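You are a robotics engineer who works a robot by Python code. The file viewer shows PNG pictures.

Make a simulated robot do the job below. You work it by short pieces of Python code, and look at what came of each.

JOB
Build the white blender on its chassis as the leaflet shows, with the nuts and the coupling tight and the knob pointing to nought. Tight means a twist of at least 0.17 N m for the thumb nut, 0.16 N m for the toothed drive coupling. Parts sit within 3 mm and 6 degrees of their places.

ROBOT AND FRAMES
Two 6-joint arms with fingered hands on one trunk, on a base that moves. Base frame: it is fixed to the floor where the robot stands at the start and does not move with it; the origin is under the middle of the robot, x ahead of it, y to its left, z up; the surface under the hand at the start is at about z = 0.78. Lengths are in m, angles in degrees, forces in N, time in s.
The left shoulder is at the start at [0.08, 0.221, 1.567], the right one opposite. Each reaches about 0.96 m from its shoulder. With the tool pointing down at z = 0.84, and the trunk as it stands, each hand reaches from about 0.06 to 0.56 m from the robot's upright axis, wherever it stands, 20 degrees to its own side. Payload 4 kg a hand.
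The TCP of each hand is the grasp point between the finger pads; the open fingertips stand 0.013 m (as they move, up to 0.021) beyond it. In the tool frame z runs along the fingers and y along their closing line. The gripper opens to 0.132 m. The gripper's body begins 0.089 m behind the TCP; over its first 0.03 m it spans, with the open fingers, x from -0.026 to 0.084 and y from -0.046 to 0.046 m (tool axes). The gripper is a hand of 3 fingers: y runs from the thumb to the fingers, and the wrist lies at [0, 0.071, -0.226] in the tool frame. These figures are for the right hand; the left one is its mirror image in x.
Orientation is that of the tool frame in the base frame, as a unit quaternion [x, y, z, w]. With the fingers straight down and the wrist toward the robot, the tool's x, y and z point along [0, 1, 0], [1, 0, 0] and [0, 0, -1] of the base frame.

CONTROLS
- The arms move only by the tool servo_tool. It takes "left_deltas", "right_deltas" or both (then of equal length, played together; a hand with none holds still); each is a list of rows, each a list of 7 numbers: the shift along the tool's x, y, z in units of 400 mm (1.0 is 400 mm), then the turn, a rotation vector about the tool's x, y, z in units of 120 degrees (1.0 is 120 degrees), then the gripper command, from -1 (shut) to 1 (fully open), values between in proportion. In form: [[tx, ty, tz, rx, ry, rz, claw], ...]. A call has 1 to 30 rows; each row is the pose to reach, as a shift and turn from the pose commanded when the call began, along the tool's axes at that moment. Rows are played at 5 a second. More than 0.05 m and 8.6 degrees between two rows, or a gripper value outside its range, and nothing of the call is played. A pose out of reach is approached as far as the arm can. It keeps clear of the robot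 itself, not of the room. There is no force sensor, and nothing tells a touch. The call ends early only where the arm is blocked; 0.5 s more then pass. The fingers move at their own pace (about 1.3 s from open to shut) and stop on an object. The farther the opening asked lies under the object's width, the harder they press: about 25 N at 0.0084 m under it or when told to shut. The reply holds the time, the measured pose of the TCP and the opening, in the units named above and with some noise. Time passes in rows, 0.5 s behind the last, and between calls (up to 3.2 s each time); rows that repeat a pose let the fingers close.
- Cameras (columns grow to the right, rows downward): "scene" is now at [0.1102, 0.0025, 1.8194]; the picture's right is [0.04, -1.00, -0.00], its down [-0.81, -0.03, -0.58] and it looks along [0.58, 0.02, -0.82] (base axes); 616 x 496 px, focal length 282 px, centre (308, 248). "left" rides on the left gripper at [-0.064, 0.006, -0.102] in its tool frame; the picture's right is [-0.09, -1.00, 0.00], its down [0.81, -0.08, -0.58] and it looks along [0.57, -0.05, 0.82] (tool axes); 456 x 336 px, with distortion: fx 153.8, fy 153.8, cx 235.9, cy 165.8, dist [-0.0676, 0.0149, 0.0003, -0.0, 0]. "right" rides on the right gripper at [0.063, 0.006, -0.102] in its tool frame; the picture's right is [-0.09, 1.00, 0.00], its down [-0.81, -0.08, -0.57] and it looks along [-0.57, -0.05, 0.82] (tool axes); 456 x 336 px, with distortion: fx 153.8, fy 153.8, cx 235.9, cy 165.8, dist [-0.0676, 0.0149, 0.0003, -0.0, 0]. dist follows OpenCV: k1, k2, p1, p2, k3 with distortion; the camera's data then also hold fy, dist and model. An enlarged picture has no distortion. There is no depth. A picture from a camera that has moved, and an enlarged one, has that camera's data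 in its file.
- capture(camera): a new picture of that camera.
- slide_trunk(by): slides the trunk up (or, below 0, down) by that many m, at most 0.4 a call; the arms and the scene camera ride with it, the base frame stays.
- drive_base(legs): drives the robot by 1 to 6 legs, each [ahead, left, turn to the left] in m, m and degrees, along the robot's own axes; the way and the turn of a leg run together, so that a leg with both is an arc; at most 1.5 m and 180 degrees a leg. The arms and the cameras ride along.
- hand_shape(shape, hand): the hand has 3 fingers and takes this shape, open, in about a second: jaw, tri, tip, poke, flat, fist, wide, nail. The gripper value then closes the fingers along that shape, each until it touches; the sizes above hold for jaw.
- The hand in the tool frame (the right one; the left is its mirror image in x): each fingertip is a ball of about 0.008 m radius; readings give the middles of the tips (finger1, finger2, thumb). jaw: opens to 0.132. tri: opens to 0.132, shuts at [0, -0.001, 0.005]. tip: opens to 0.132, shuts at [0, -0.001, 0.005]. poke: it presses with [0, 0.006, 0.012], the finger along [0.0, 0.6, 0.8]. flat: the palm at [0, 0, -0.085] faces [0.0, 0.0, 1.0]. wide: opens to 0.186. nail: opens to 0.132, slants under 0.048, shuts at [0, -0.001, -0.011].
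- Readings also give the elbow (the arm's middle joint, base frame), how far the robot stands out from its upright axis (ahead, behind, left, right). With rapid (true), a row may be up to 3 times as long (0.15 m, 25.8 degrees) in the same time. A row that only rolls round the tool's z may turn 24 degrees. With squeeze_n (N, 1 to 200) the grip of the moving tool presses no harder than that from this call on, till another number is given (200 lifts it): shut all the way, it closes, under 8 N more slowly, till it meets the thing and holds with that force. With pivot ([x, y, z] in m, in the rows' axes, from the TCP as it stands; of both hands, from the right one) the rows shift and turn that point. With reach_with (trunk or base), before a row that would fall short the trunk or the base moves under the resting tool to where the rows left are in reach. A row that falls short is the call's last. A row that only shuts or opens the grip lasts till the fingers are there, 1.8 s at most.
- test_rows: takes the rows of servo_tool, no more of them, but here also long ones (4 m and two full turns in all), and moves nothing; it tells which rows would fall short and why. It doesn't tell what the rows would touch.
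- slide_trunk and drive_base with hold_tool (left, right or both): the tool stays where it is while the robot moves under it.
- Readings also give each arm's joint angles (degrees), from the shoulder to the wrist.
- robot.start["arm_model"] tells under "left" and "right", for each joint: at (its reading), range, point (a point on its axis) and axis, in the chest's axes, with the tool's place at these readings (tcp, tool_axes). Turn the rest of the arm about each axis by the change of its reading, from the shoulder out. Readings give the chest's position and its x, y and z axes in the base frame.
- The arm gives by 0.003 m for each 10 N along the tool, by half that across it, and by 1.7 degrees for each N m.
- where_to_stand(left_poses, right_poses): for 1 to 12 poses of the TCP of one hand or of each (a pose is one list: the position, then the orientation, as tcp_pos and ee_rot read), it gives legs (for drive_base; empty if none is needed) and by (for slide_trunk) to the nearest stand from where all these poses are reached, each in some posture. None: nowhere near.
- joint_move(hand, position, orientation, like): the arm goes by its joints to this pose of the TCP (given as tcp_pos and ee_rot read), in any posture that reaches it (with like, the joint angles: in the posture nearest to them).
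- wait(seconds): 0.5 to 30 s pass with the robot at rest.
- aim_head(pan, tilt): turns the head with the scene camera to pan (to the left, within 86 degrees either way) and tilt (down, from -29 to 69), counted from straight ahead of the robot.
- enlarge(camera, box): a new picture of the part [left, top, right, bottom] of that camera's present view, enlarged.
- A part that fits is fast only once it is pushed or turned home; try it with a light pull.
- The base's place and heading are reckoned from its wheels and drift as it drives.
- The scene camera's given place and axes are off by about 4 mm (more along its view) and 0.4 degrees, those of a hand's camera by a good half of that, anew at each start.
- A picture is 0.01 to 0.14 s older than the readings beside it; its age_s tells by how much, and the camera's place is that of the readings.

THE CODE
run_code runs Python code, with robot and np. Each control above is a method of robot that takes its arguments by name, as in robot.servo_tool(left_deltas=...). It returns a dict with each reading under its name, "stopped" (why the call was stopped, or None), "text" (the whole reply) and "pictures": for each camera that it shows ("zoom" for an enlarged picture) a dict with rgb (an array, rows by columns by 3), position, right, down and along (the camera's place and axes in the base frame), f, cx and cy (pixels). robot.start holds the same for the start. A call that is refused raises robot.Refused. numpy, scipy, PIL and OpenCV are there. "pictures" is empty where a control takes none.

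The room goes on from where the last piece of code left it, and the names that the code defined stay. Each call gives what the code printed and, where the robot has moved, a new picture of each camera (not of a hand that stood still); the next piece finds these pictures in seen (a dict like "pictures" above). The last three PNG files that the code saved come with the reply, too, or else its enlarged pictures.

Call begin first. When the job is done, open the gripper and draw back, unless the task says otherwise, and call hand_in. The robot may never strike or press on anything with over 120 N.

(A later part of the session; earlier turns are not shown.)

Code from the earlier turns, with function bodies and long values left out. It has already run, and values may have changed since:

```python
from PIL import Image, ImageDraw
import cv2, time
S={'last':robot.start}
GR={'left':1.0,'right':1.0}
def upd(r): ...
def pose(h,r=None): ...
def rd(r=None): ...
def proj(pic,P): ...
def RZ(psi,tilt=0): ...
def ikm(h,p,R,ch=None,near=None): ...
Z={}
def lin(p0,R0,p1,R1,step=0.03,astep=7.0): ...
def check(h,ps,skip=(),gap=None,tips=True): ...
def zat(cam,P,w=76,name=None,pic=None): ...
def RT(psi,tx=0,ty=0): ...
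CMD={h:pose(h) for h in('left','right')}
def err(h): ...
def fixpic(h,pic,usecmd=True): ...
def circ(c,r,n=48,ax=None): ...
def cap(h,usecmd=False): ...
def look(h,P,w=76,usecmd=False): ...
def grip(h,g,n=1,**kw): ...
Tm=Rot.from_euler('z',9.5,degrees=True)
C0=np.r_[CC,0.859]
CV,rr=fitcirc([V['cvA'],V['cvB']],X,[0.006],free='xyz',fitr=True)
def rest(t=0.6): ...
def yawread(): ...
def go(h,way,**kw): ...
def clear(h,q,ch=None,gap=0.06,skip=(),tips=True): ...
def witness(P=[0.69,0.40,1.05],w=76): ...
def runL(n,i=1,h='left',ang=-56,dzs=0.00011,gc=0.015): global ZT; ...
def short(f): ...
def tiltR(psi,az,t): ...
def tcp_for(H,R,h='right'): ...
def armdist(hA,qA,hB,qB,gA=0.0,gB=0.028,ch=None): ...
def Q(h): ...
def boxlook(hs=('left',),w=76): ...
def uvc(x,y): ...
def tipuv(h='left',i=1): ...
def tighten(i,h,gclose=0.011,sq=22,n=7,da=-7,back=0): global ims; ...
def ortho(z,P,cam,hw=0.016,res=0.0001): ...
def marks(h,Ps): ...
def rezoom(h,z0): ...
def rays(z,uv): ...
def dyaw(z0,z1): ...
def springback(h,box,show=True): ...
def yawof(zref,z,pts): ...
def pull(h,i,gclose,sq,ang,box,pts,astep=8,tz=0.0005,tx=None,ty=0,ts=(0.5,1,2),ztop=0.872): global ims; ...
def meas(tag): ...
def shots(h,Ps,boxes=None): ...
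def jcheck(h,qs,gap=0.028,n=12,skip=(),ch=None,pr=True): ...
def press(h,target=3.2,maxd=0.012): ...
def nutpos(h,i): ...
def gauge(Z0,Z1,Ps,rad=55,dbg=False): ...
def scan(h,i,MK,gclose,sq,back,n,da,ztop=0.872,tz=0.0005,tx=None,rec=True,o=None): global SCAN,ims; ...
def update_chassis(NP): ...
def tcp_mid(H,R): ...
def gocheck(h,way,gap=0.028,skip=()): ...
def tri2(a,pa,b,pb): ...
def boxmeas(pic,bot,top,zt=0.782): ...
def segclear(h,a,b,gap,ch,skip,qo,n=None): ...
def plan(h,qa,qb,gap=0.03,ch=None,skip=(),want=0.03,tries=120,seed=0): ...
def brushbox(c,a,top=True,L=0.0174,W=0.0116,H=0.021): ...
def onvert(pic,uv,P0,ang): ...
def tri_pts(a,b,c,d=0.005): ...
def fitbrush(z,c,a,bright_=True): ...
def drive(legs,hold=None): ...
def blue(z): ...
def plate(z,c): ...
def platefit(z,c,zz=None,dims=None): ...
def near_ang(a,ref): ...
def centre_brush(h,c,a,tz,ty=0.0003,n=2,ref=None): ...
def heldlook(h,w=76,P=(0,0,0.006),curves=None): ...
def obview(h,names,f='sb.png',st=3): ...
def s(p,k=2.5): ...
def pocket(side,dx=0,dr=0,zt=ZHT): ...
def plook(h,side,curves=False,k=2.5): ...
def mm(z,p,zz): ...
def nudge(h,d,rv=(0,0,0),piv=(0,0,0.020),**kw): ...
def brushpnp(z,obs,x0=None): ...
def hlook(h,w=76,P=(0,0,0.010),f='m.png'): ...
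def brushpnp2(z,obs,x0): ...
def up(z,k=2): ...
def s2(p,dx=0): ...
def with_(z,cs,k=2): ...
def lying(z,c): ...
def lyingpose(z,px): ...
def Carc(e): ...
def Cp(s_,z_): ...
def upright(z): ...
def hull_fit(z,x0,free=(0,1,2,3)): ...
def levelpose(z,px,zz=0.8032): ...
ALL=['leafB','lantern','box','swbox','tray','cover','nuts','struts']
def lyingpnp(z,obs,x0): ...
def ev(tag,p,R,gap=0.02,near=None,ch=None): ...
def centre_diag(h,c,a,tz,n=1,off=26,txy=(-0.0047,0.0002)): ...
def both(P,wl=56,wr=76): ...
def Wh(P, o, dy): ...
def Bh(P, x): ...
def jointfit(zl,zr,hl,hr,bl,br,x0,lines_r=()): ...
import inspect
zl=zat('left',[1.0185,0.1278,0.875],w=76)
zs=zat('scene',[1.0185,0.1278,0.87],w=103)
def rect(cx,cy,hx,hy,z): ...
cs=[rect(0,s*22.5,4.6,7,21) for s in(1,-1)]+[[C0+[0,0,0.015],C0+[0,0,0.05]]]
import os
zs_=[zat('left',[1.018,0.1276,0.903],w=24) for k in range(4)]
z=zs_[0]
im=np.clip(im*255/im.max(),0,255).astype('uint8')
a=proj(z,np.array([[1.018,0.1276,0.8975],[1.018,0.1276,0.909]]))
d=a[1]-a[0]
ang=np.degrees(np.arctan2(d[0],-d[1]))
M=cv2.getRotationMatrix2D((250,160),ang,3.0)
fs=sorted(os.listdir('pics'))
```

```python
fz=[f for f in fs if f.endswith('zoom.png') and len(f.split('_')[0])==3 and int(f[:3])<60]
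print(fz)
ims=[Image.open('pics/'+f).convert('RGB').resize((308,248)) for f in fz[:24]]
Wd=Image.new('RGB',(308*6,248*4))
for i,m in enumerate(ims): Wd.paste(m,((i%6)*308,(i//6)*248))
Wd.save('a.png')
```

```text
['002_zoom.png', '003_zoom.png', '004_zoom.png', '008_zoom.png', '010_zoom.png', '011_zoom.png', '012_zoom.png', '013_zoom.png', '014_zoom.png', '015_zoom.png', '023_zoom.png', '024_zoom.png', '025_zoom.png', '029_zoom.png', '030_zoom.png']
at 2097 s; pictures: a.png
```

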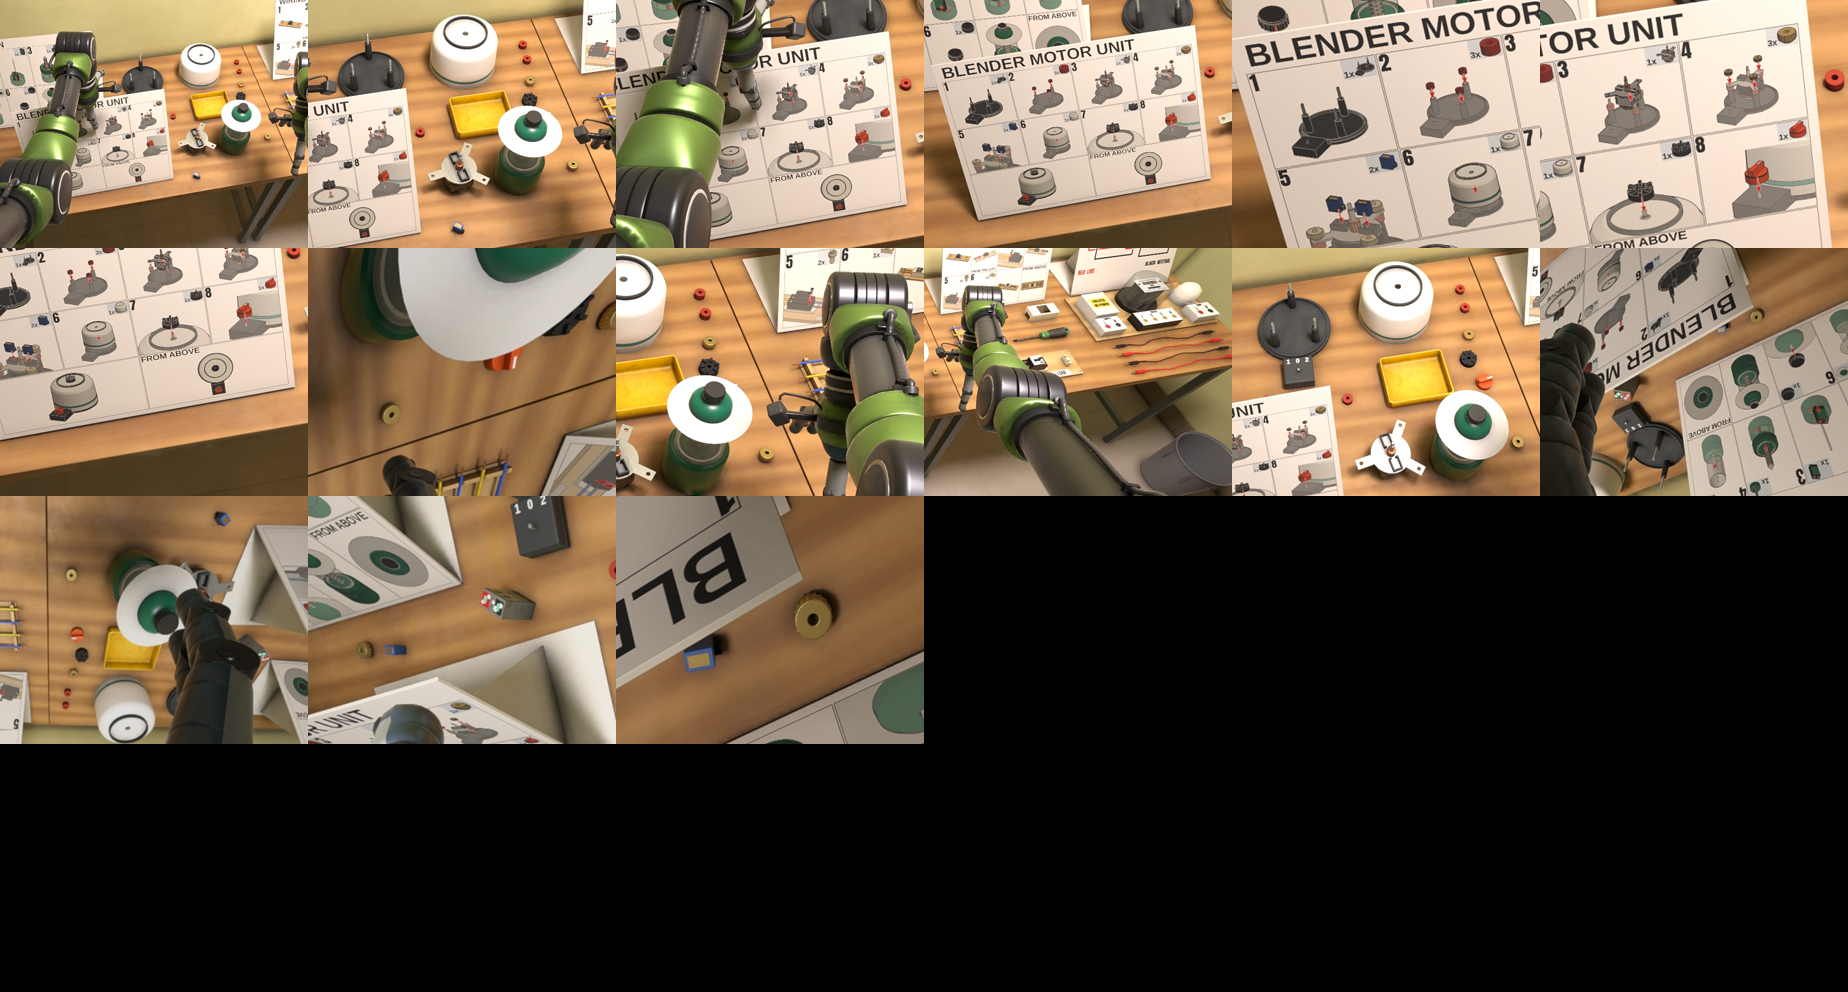

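```python
for n,f in zip('abm',['012_zoom.png','011_zoom.png','023_zoom.png']):
    m=Image.open('pics/'+f).convert('RGB'); m.resize((m.width*2,m.height*2),Image.BICUBIC).save(n+'.png')
```

```text
at 2097 s; pictures: a.png, b.png, m.png
```

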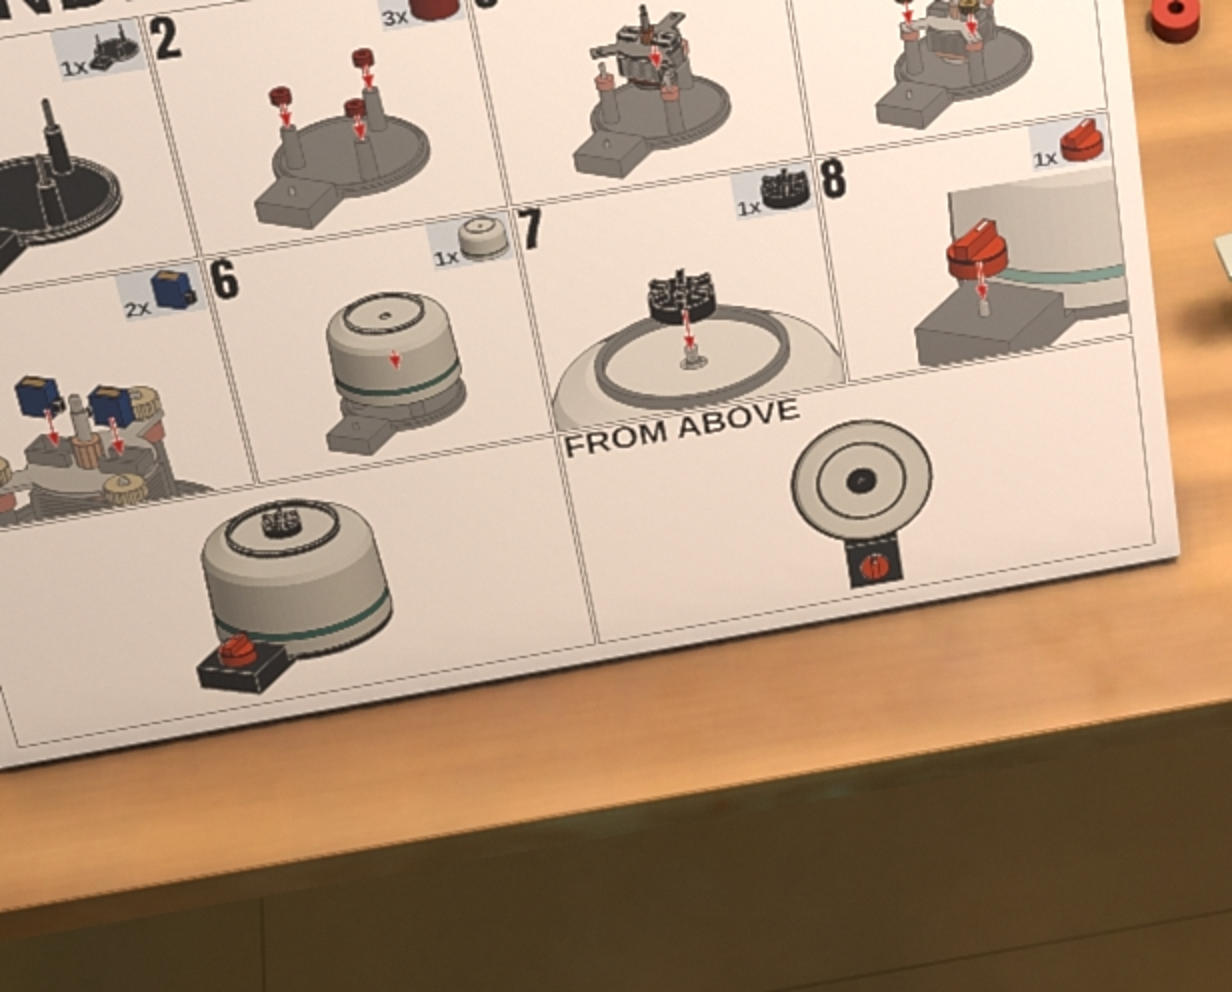

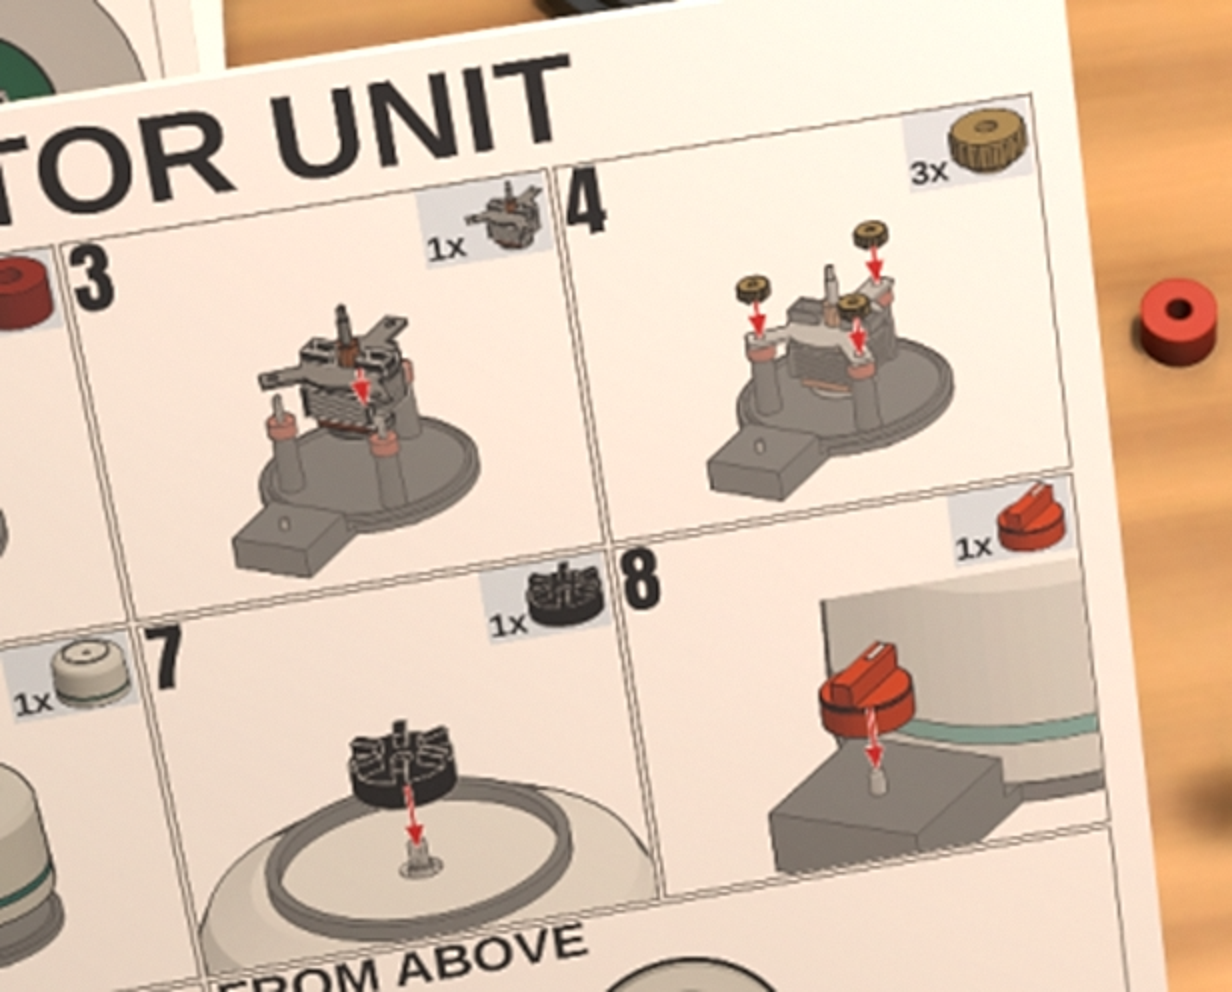

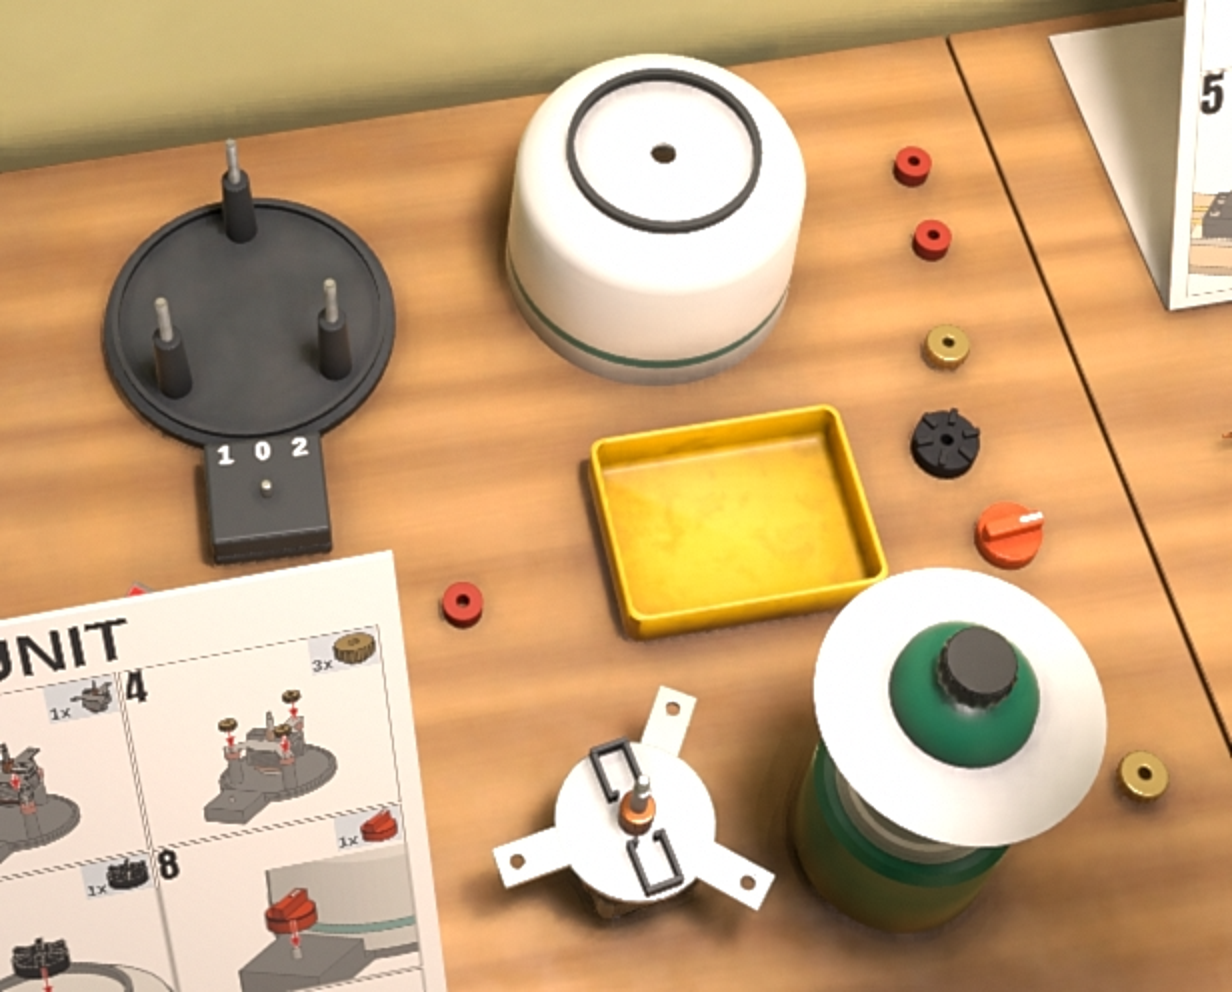

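```python
go('right',[(np.array([1.01,0.09,0.96]),None),(np.array([1.02,0.0,0.99]),RZ(-100))],dry=True)
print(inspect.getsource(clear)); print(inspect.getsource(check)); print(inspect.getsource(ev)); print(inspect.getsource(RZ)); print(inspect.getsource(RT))
print(robot.start.keys())
Image.open('shapes.png').save('a.png')
```

```text
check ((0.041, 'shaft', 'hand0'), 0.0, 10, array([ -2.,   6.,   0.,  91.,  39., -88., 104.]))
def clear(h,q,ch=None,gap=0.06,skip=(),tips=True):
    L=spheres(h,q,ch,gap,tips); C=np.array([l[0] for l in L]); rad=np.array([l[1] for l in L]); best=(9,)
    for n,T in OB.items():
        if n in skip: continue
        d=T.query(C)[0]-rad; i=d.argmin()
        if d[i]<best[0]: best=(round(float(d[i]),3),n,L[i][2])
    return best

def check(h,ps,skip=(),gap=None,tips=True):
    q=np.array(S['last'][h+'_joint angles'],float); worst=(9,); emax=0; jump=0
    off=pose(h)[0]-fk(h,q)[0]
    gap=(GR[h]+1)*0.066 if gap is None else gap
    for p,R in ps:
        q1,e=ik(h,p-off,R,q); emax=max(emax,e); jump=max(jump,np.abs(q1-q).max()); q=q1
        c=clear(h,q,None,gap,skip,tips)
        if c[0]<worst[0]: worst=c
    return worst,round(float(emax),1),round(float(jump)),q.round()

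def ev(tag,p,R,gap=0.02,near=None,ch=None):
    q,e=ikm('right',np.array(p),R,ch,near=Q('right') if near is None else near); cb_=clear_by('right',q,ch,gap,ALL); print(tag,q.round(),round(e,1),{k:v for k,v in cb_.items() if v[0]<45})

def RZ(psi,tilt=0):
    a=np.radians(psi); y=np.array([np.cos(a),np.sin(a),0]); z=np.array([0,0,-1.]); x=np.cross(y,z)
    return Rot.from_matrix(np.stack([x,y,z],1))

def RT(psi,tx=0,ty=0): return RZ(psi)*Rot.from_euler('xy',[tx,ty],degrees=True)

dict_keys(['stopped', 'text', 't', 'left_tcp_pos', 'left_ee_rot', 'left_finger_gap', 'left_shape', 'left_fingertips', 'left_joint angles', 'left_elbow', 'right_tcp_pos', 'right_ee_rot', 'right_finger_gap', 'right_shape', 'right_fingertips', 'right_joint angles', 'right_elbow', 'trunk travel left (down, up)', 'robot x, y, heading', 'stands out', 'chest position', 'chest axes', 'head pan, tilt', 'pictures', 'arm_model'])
at 2097 s; pictures: a.png
```

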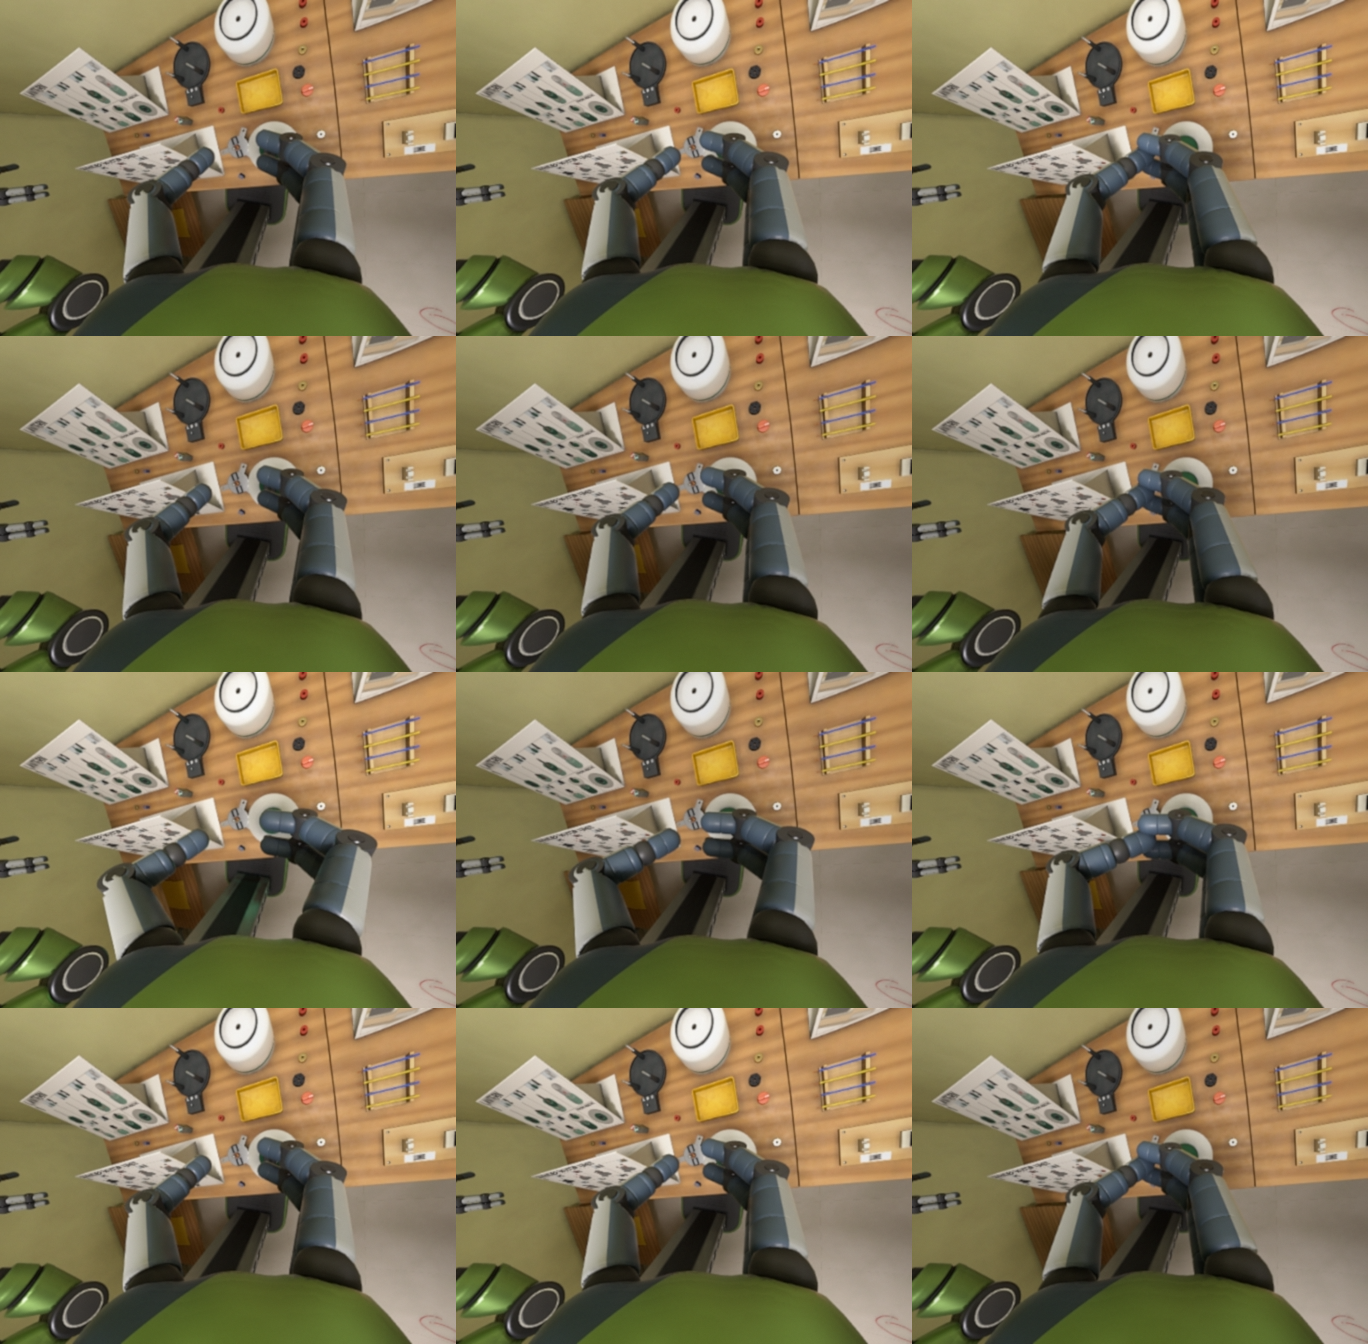

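```python
go('right',[(np.array([1.01,0.09,0.96]),None),(np.array([1.03,0.0,0.99]),RZ(-110)),(np.array([1.06,-0.088,0.99]),RZ(-90))])
grip('right',1,1,squeeze_n=25)
r=upd(robot.hand_shape(shape='wide',hand='right')); print(r['right_fingertips'],r['right_finger_gap'],r['right_shape']); GR['right']=1
rest(0.5); rd()
zat('scene',[1.06,-0.088,0.95],w=140); zat('left',[1.06,-0.088,0.95],w=200)
```

```text
check ((0.041, 'shaft', 'hand0'), 0.0, 10, array([  9.,  15.,   0.,  79.,  40., -99.,  86.]))
err [ 0.9 -0.7  0.5] [ 0.   -0.11  0.23] gap 0.0113
gap 0.1317 [[0.0122, 0.0719, 0.005], [-0.012, 0.0731, 0.0052], [0.0, -0.0748, 0.0045]] 
[[0.0127, 0.1007, -0.0116], [-0.0126, 0.1018, -0.0115], [0.0003, -0.1032, -0.0145]] 0.1857 wide
left [0.8875, 0.1515, 0.8765] [0.963, 0.086, 0.149, 0.21] gap 0.0491 jaw J [-37.8, -11.2, 0.0, 90.4, -20.0, -81.7, -33.5]
right [1.0606, -0.0862, 0.9903] [1.0, 0.002, 0.001, 0.0] gap 0.1852 wide J [8.4, 14.9, 0.0, 79.6, 40.0, -98.9, 86.2]
t 2103.1 stopped None base [0.5095, 0.1324, 0.0] chest [0.5106, 0.1345, 1.5796] trunk [-0.833, 0.007]
at 2103 s; pictures: scene, right, 3545_zoom.png, 3547_zoom.png
```

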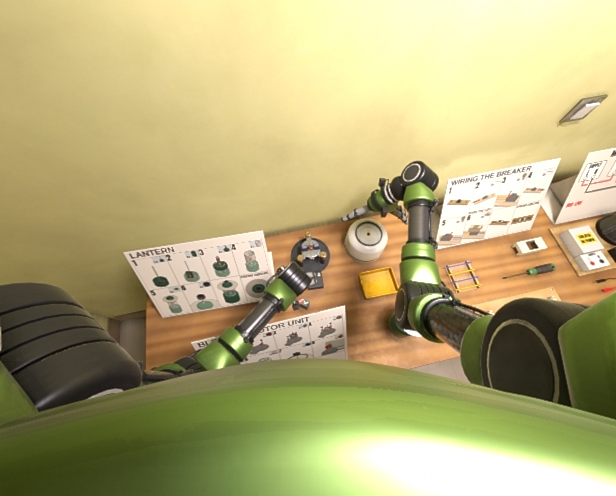

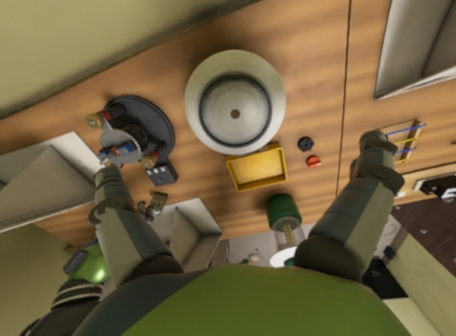

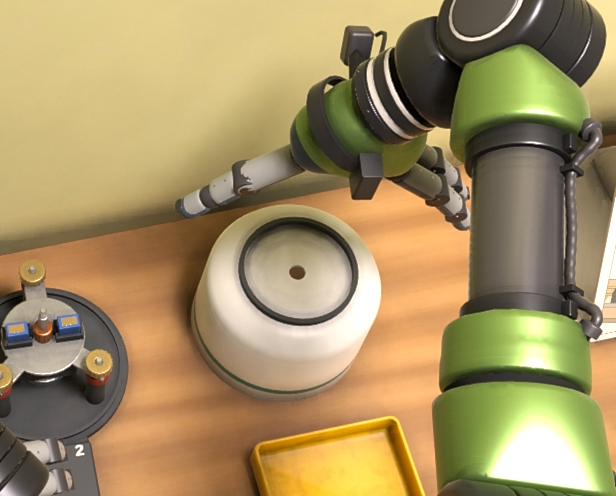

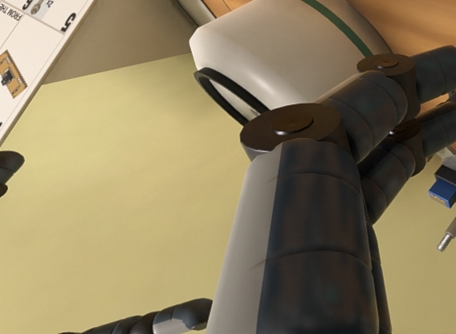

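```python
ZW={}
for g in [1,0.8,0.6,0.45]:
    grip('right',g,2); rest(0.5); ZW[g]=(zat('scene',[1.06,-0.06,1.02],w=103),S['last']['right_fingertips'],S['last']['right_finger_gap'])
grip('right',1,2)
Image.fromarray(np.vstack([np.hstack([ZW[1][0]['rgb'],ZW[0.8][0]['rgb']]),np.hstack([ZW[0.6][0]['rgb'],ZW[0.45][0]['rgb']])]).astype('uint8')).save('a.png')
```

```text
gap 0.1852 [[0.0127, 0.1007, -0.0116], [-0.0126, 0.1018, -0.0115], [-0.0002, -0.1028, -0.0148]] 
gap 0.1639 [[0.0116, 0.0921, -0.0061], [-0.0118, 0.0907, -0.0072], [0.0004, -0.0931, -0.0074]] 
gap 0.151 [[0.0122, 0.081, 0.0015], [-0.0119, 0.081, 0.0008], [0.0004, -0.0791, 0.0016]] 
gap 0.1336 [[0.0121, 0.0746, 0.0054], [-0.0127, 0.0751, 0.0044], [-0.0004, -0.0768, 0.0026]] 
gap 0.1856 [[0.0117, 0.1028, -0.0127], [-0.0121, 0.1023, -0.0131], [0.0, -0.1029, -0.0139]] 
at 2111 s; pictures: scene, a.png
```

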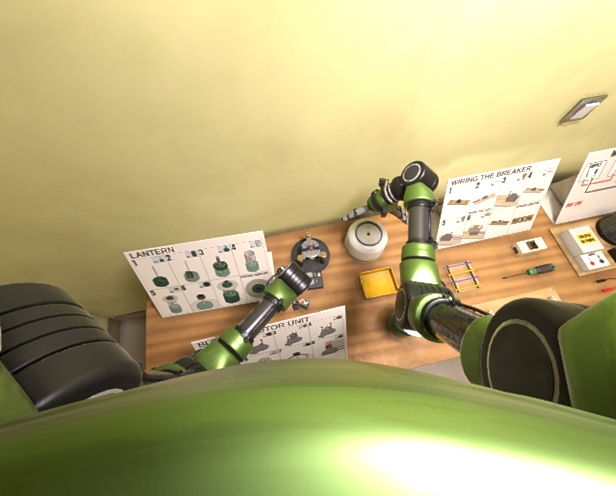

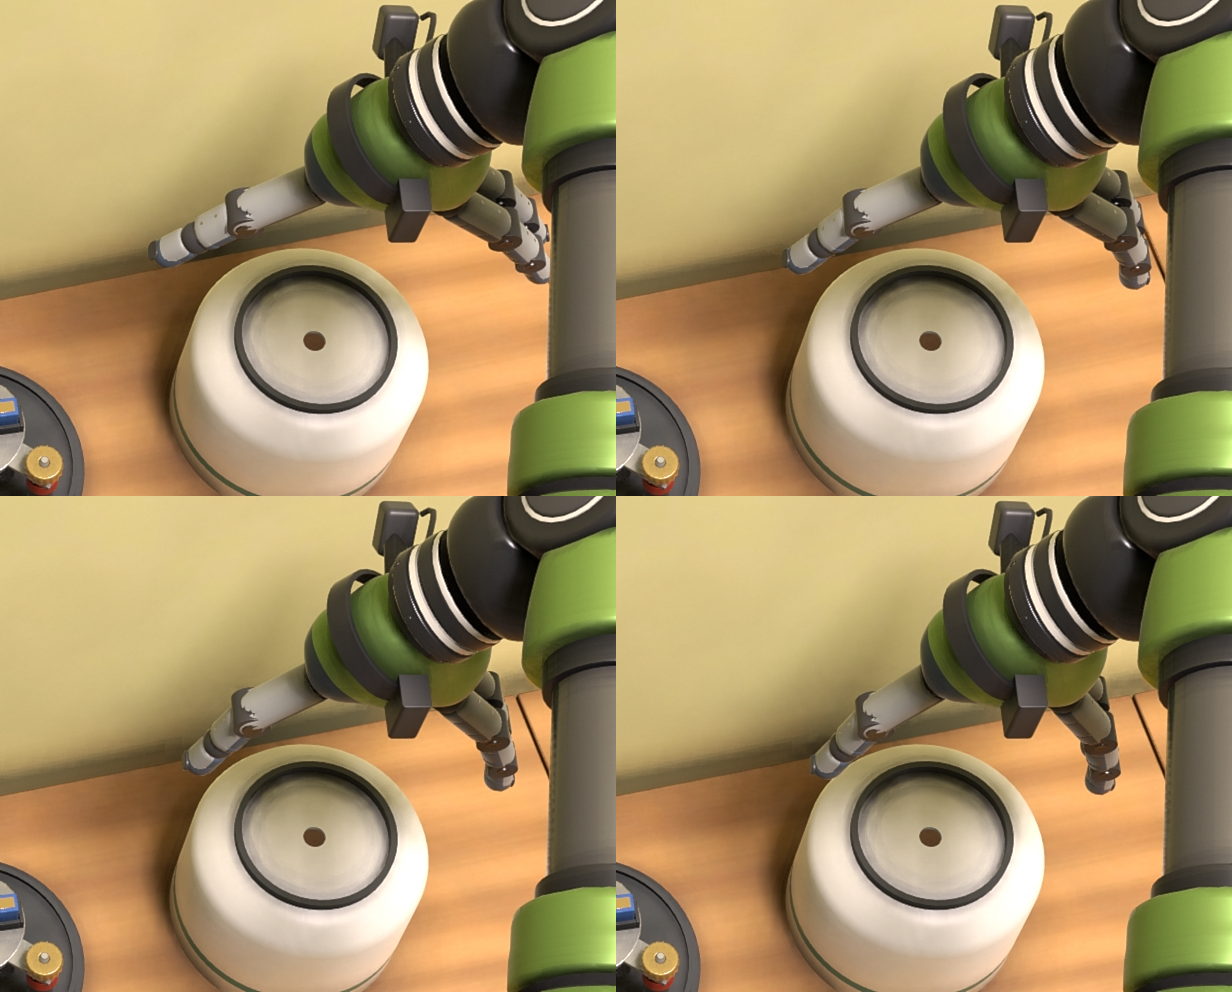

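```python
p,R=pose('right')
yy,zz=np.meshgrid(np.arange(-130,30,0.25),np.arange(-130,30,0.25))
P=p+R.apply(np.c_[0*yy.ravel(),yy.ravel(),zz.ravel()]/1000)
L=[]
for g in (0.8,0.6):
    z=ZW[g][0]; uv=proj(z,P).astype('float32'); im=cv2.remap(z['rgb'].astype('uint8'),uv[:,0].reshape(yy.shape),uv[:,1].reshape(yy.shape),cv2.INTER_CUBIC)
    for k in range(-120,30,20):
        c=int((k+130)*4); cv2.line(im,(c,0),(c,639),(0,0,255),1); cv2.line(im,(0,c),(639,c),(0,0,255),1); cv2.putText(im,str(k),(c,12),0,0.4,(0,0,0)); cv2.putText(im,str(k),(0,c),0,0.4,(0,0,0))
    t=np.array(ZW[g][1][2])*1000; cv2.circle(im,(int((t[1]+130)*4),int((t[2]+130)*4)),32,(255,0,0),1); L.append(im)
Image.fromarray(np.hstack(L)).save('a.png')
zl=look('left',[1.0636,-0.0882,0.85],w=110); zr=look('right',[1.0636,-0.0882,0.87],w=160)
def cc(c,r,z): P=circ([c[0],c[1],z],r,72); return np.vstack([P,P[:1]])
print(CV)
cs=[cc(CV,0.079,0.782),cc(CV,0.075,0.862),cc(CV,0.058,0.8844),cc(CV,0.05,0.889),cc(CV,0.0066,0.8844)]
Image.fromarray(with_(zl,cs)).save('b.png'); Image.fromarray(with_(zr,cs)).save('m.png')
```

```text
[ 1.0636 -0.0882  0.8844]
at 2111 s; pictures: a.png, b.png, m.png
```

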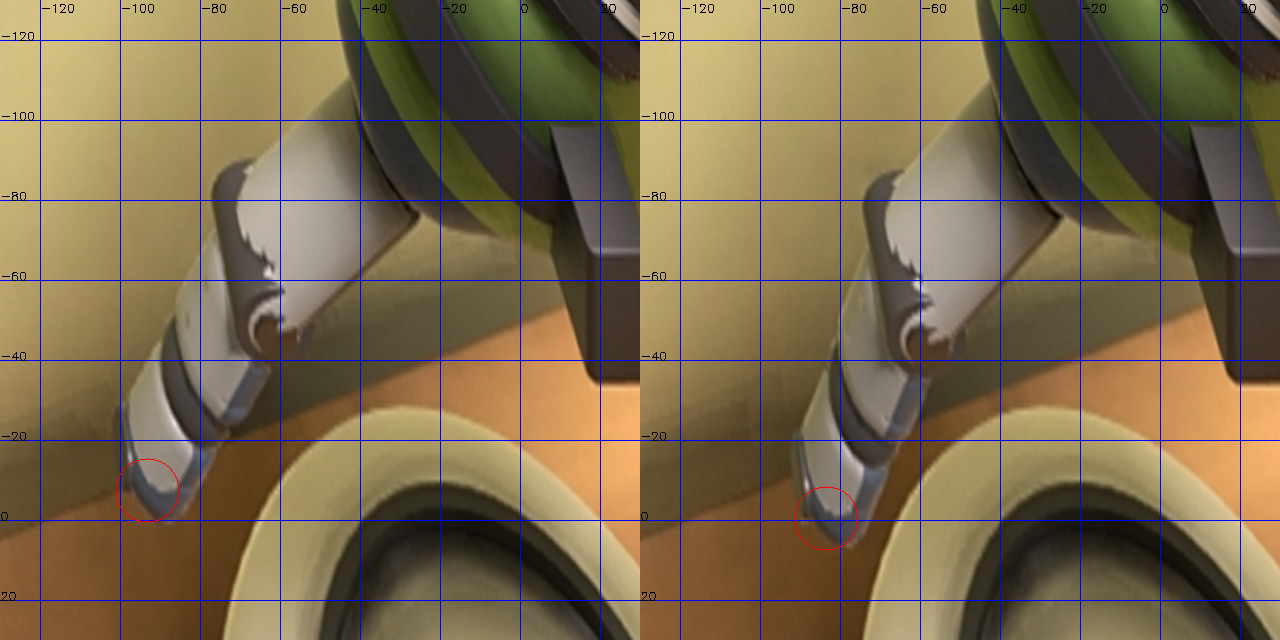

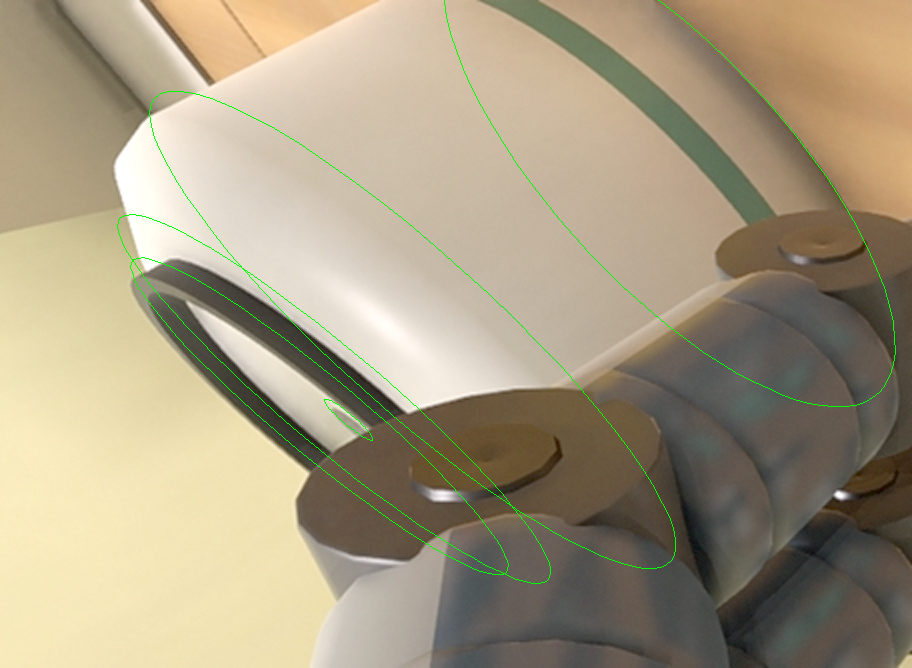

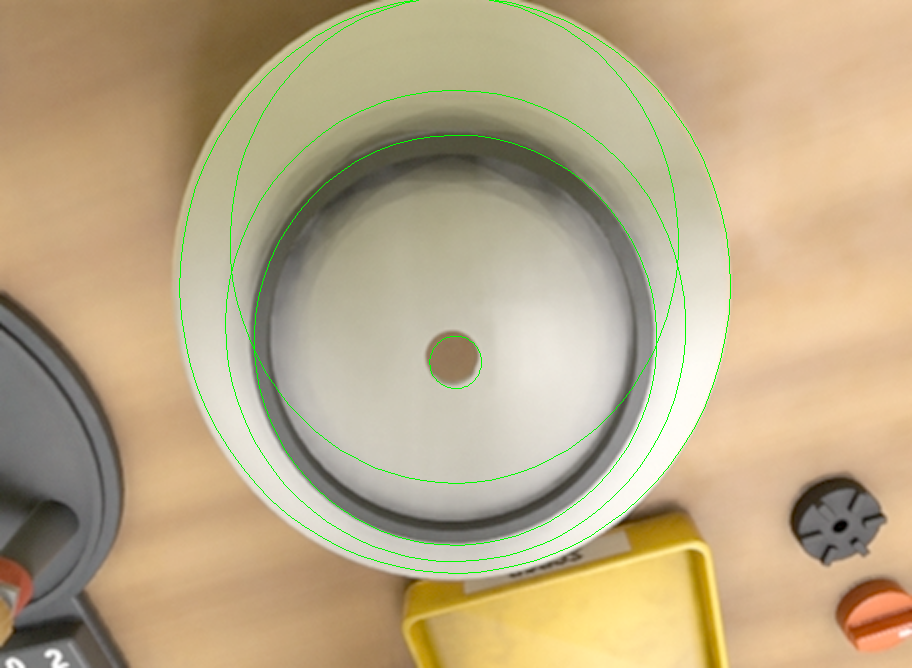

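```python
print(ALL)
for psi in (-90,-80,-100):
  for tag,p in [('pick',[1.065,-0.0877,0.853]),('up',[1.065,-0.0877,0.995]),('over',[1.0185,0.1278,0.995]),('down',[1.0185,0.1278,0.861])]:
    ev('%d %s'%(psi,tag),p,RZ(psi),0.186)
    q,e=ikm('right',np.array(p),RZ(psi),None,near=Q('right')); print('     arm',armdist('right',q,'left',Q('left'),0.186,0.05))
p,R=pose('left'); T=p+R.apply(np.array(S['last']['left_fingertips'])); print(T,np.linalg.norm(T[:,:2]-C0[:2],axis=1), cap('left')['position'])
```

```text
['leafB', 'lantern', 'box', 'swbox', 'tray', 'cover', 'nuts', 'struts']
-90 pick [  9.  24.   0.  41.  41. -77.  68.] 0.0 {'cover': (6, 'hand5')}
     arm (np.float64(0.182), 'hand6', 'hand1')
-90 up [  9.  16.   0.  78.  40. -99.  86.] 0.0 {}
     arm (np.float64(0.191), 'hand0', 'hand7')
-90 over [-18.  12.   0.  85.  38. -83. 108.] 0.0 {}
     arm (np.float64(0.091), 'fore', 'hand19')
-90 down [-18.  17.   0.  55.  43. -64.  91.] 0.0 {'cover': (31, 'hand1'), 'nuts': (26, 'hand8')}
     arm (np.float64(0.071), 'fore', 'hand19')
-80 pick [  8.  28.   0.  35.  38. -80.  59.] 0.0 {'cover': (7, 'hand3')}
     arm (np.float64(0.17), 'hand6', 'hand1')
-80 up [   8.   18.    0.   75.   39. -105.   78.] 0.0 {}
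     arm (np.float64(0.177), 'hand0', 'hand7')
-80 over [-18.  13.   0.  82.  40. -89. 100.] 0.0 {}
     arm (np.float64(0.092), 'fore', 'hand19')
-80 down [-18.  19.   0.  51.  43. -70.  83.] 0.0 {'cover': (31, 'hand1'), 'nuts': (34, 'hand8')}
     arm (np.float64(0.072), 'fore', 'hand19')
-100 pick [  9.  21.   0.  46.  42. -72.  76.] 0.0 {'cover': (6, 'hand5')}
     arm (np.float64(0.194), 'fore', 'hand19')
-100 up [  9.  14.   0.  81.  40. -93.  95.] 0.0 {}
     arm (np.float64(0.195), 'fore', 'hand19')
-100 over [-19.  10.   0.  87.  35. -78. 117.] 0.0 {}
     arm (np.float64(0.09), 'fore', 'hand19')
-100 down [-19.  14.   0.  58.  42. -58. 101.] 0.0 {'cover': (36, 'hand1'), 'nuts': (20, 'hand8')}
     arm (np.float64(0.069), 'fore', 'hand19')
[[0.8808 0.1169 0.883 ]
 [0.9037 0.1233 0.8893]
 [0.8847 0.1807 0.8585]] [0.1381 0.1149 0.1438] [0.7963 0.1689 0.952 ]
at 2111 s; pictures: none, as the robot has not moved
```

```python
GR['right']=1.0
c=check('right',lin(*CMD['right'],np.array([1.0185,0.1278,0.99]),RZ(-90),0.03,7),gap=0.2); print(c)
go('right',[(np.array([1.0185,0.1278,0.99]),RZ(-90))])
zA=look('right',[1.0185,0.1278,0.905],w=40,usecmd=True); zA2=look('right',[1.0185,0.1278,0.79],w=130,usecmd=True)
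go('right',[(np.array([1.0185,0.1278,0.90]),RZ(-90))])
zB=look('right',[1.0185,0.1278,0.905],w=60,usecmd=True); zB2=look('right',[1.0185,0.1278,0.79],w=190,usecmd=True)
SH=np.array([1.0185,0.1278,0.909])
cs=[cc(SH,0.002,0.909),cc(SH,0.004,0.8975),cc(SH,0.080,0.790),cc(SH,0.075,0.795)]
Image.fromarray(np.hstack([with_(zA,cs),with_(zB,cs)])).save('a.png'); Image.fromarray(with_(zB2,cs,3)).save('b.png')
```

```text
((0.04, 'leafL', 'hand6'), 0.0, 3, array([-19.,  11.,   0.,  85.,  38., -83., 108.]))
check ((0.048, 'wall', 'hand16'), 0.0, 3, array([-19.,  11.,   0.,  85.,  38., -83., 108.]))
err [-0.4  2.8 -0.3] [-0.11 -0.11  0.23] gap 0.1857
check ((0.017, 'nuts', 'hand2'), 0.0, 7, array([-19.,  13.,   0.,  67.,  40., -70.,  98.]))
err [-0.4  2.5 -0.9] [-0.11 -0.11  0.23] gap 0.1857
at 2115 s; pictures: scene, right, a.png, b.png
```

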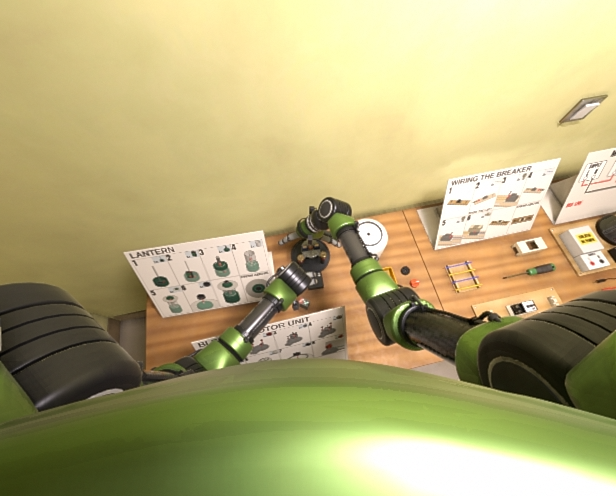

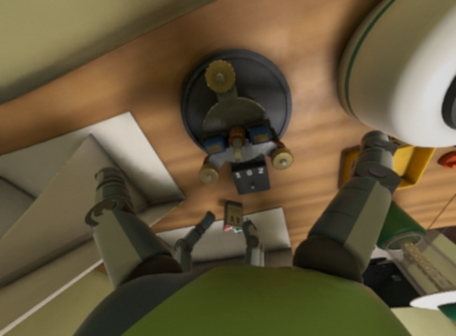

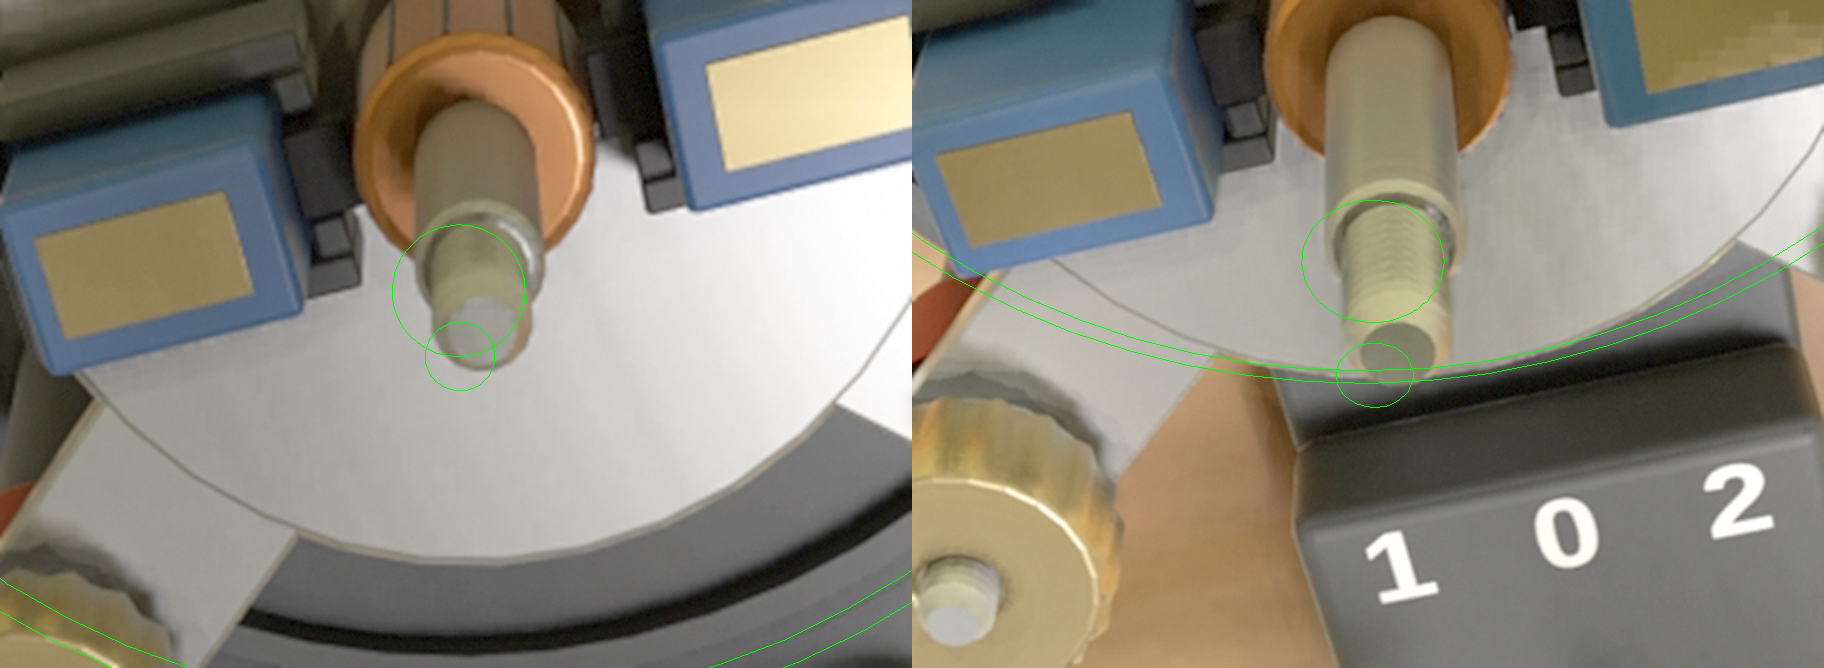

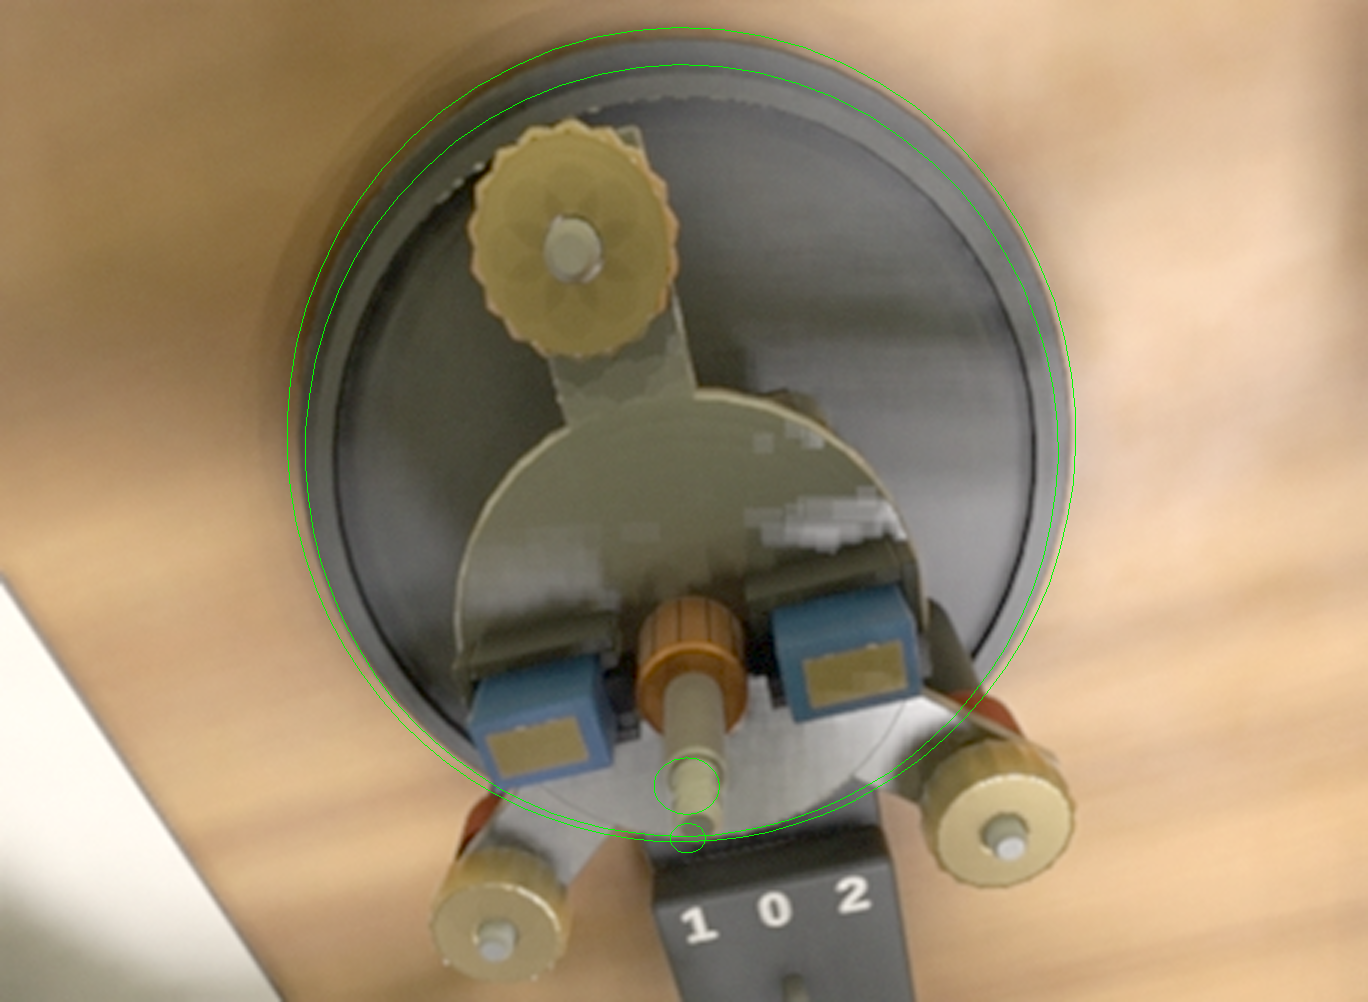

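```python
zB=look('right',[1.0185,0.1278,0.905],w=60); zL=look('left',[1.0185,0.1278,0.905],w=40)
cs=[cc(SH,0.002,0.909),cc(SH,0.004,0.8975),cc(SH,0.007,0.874)]
Image.fromarray(np.hstack([with_(zB,cs),with_(zL,cs)])).save('a.png')
print(err('right'))
```

```text
(array([-0.3,  2. , -0.7]), array([-0.09, -0.09,  0.18]))
at 2115 s; pictures: a.png
```

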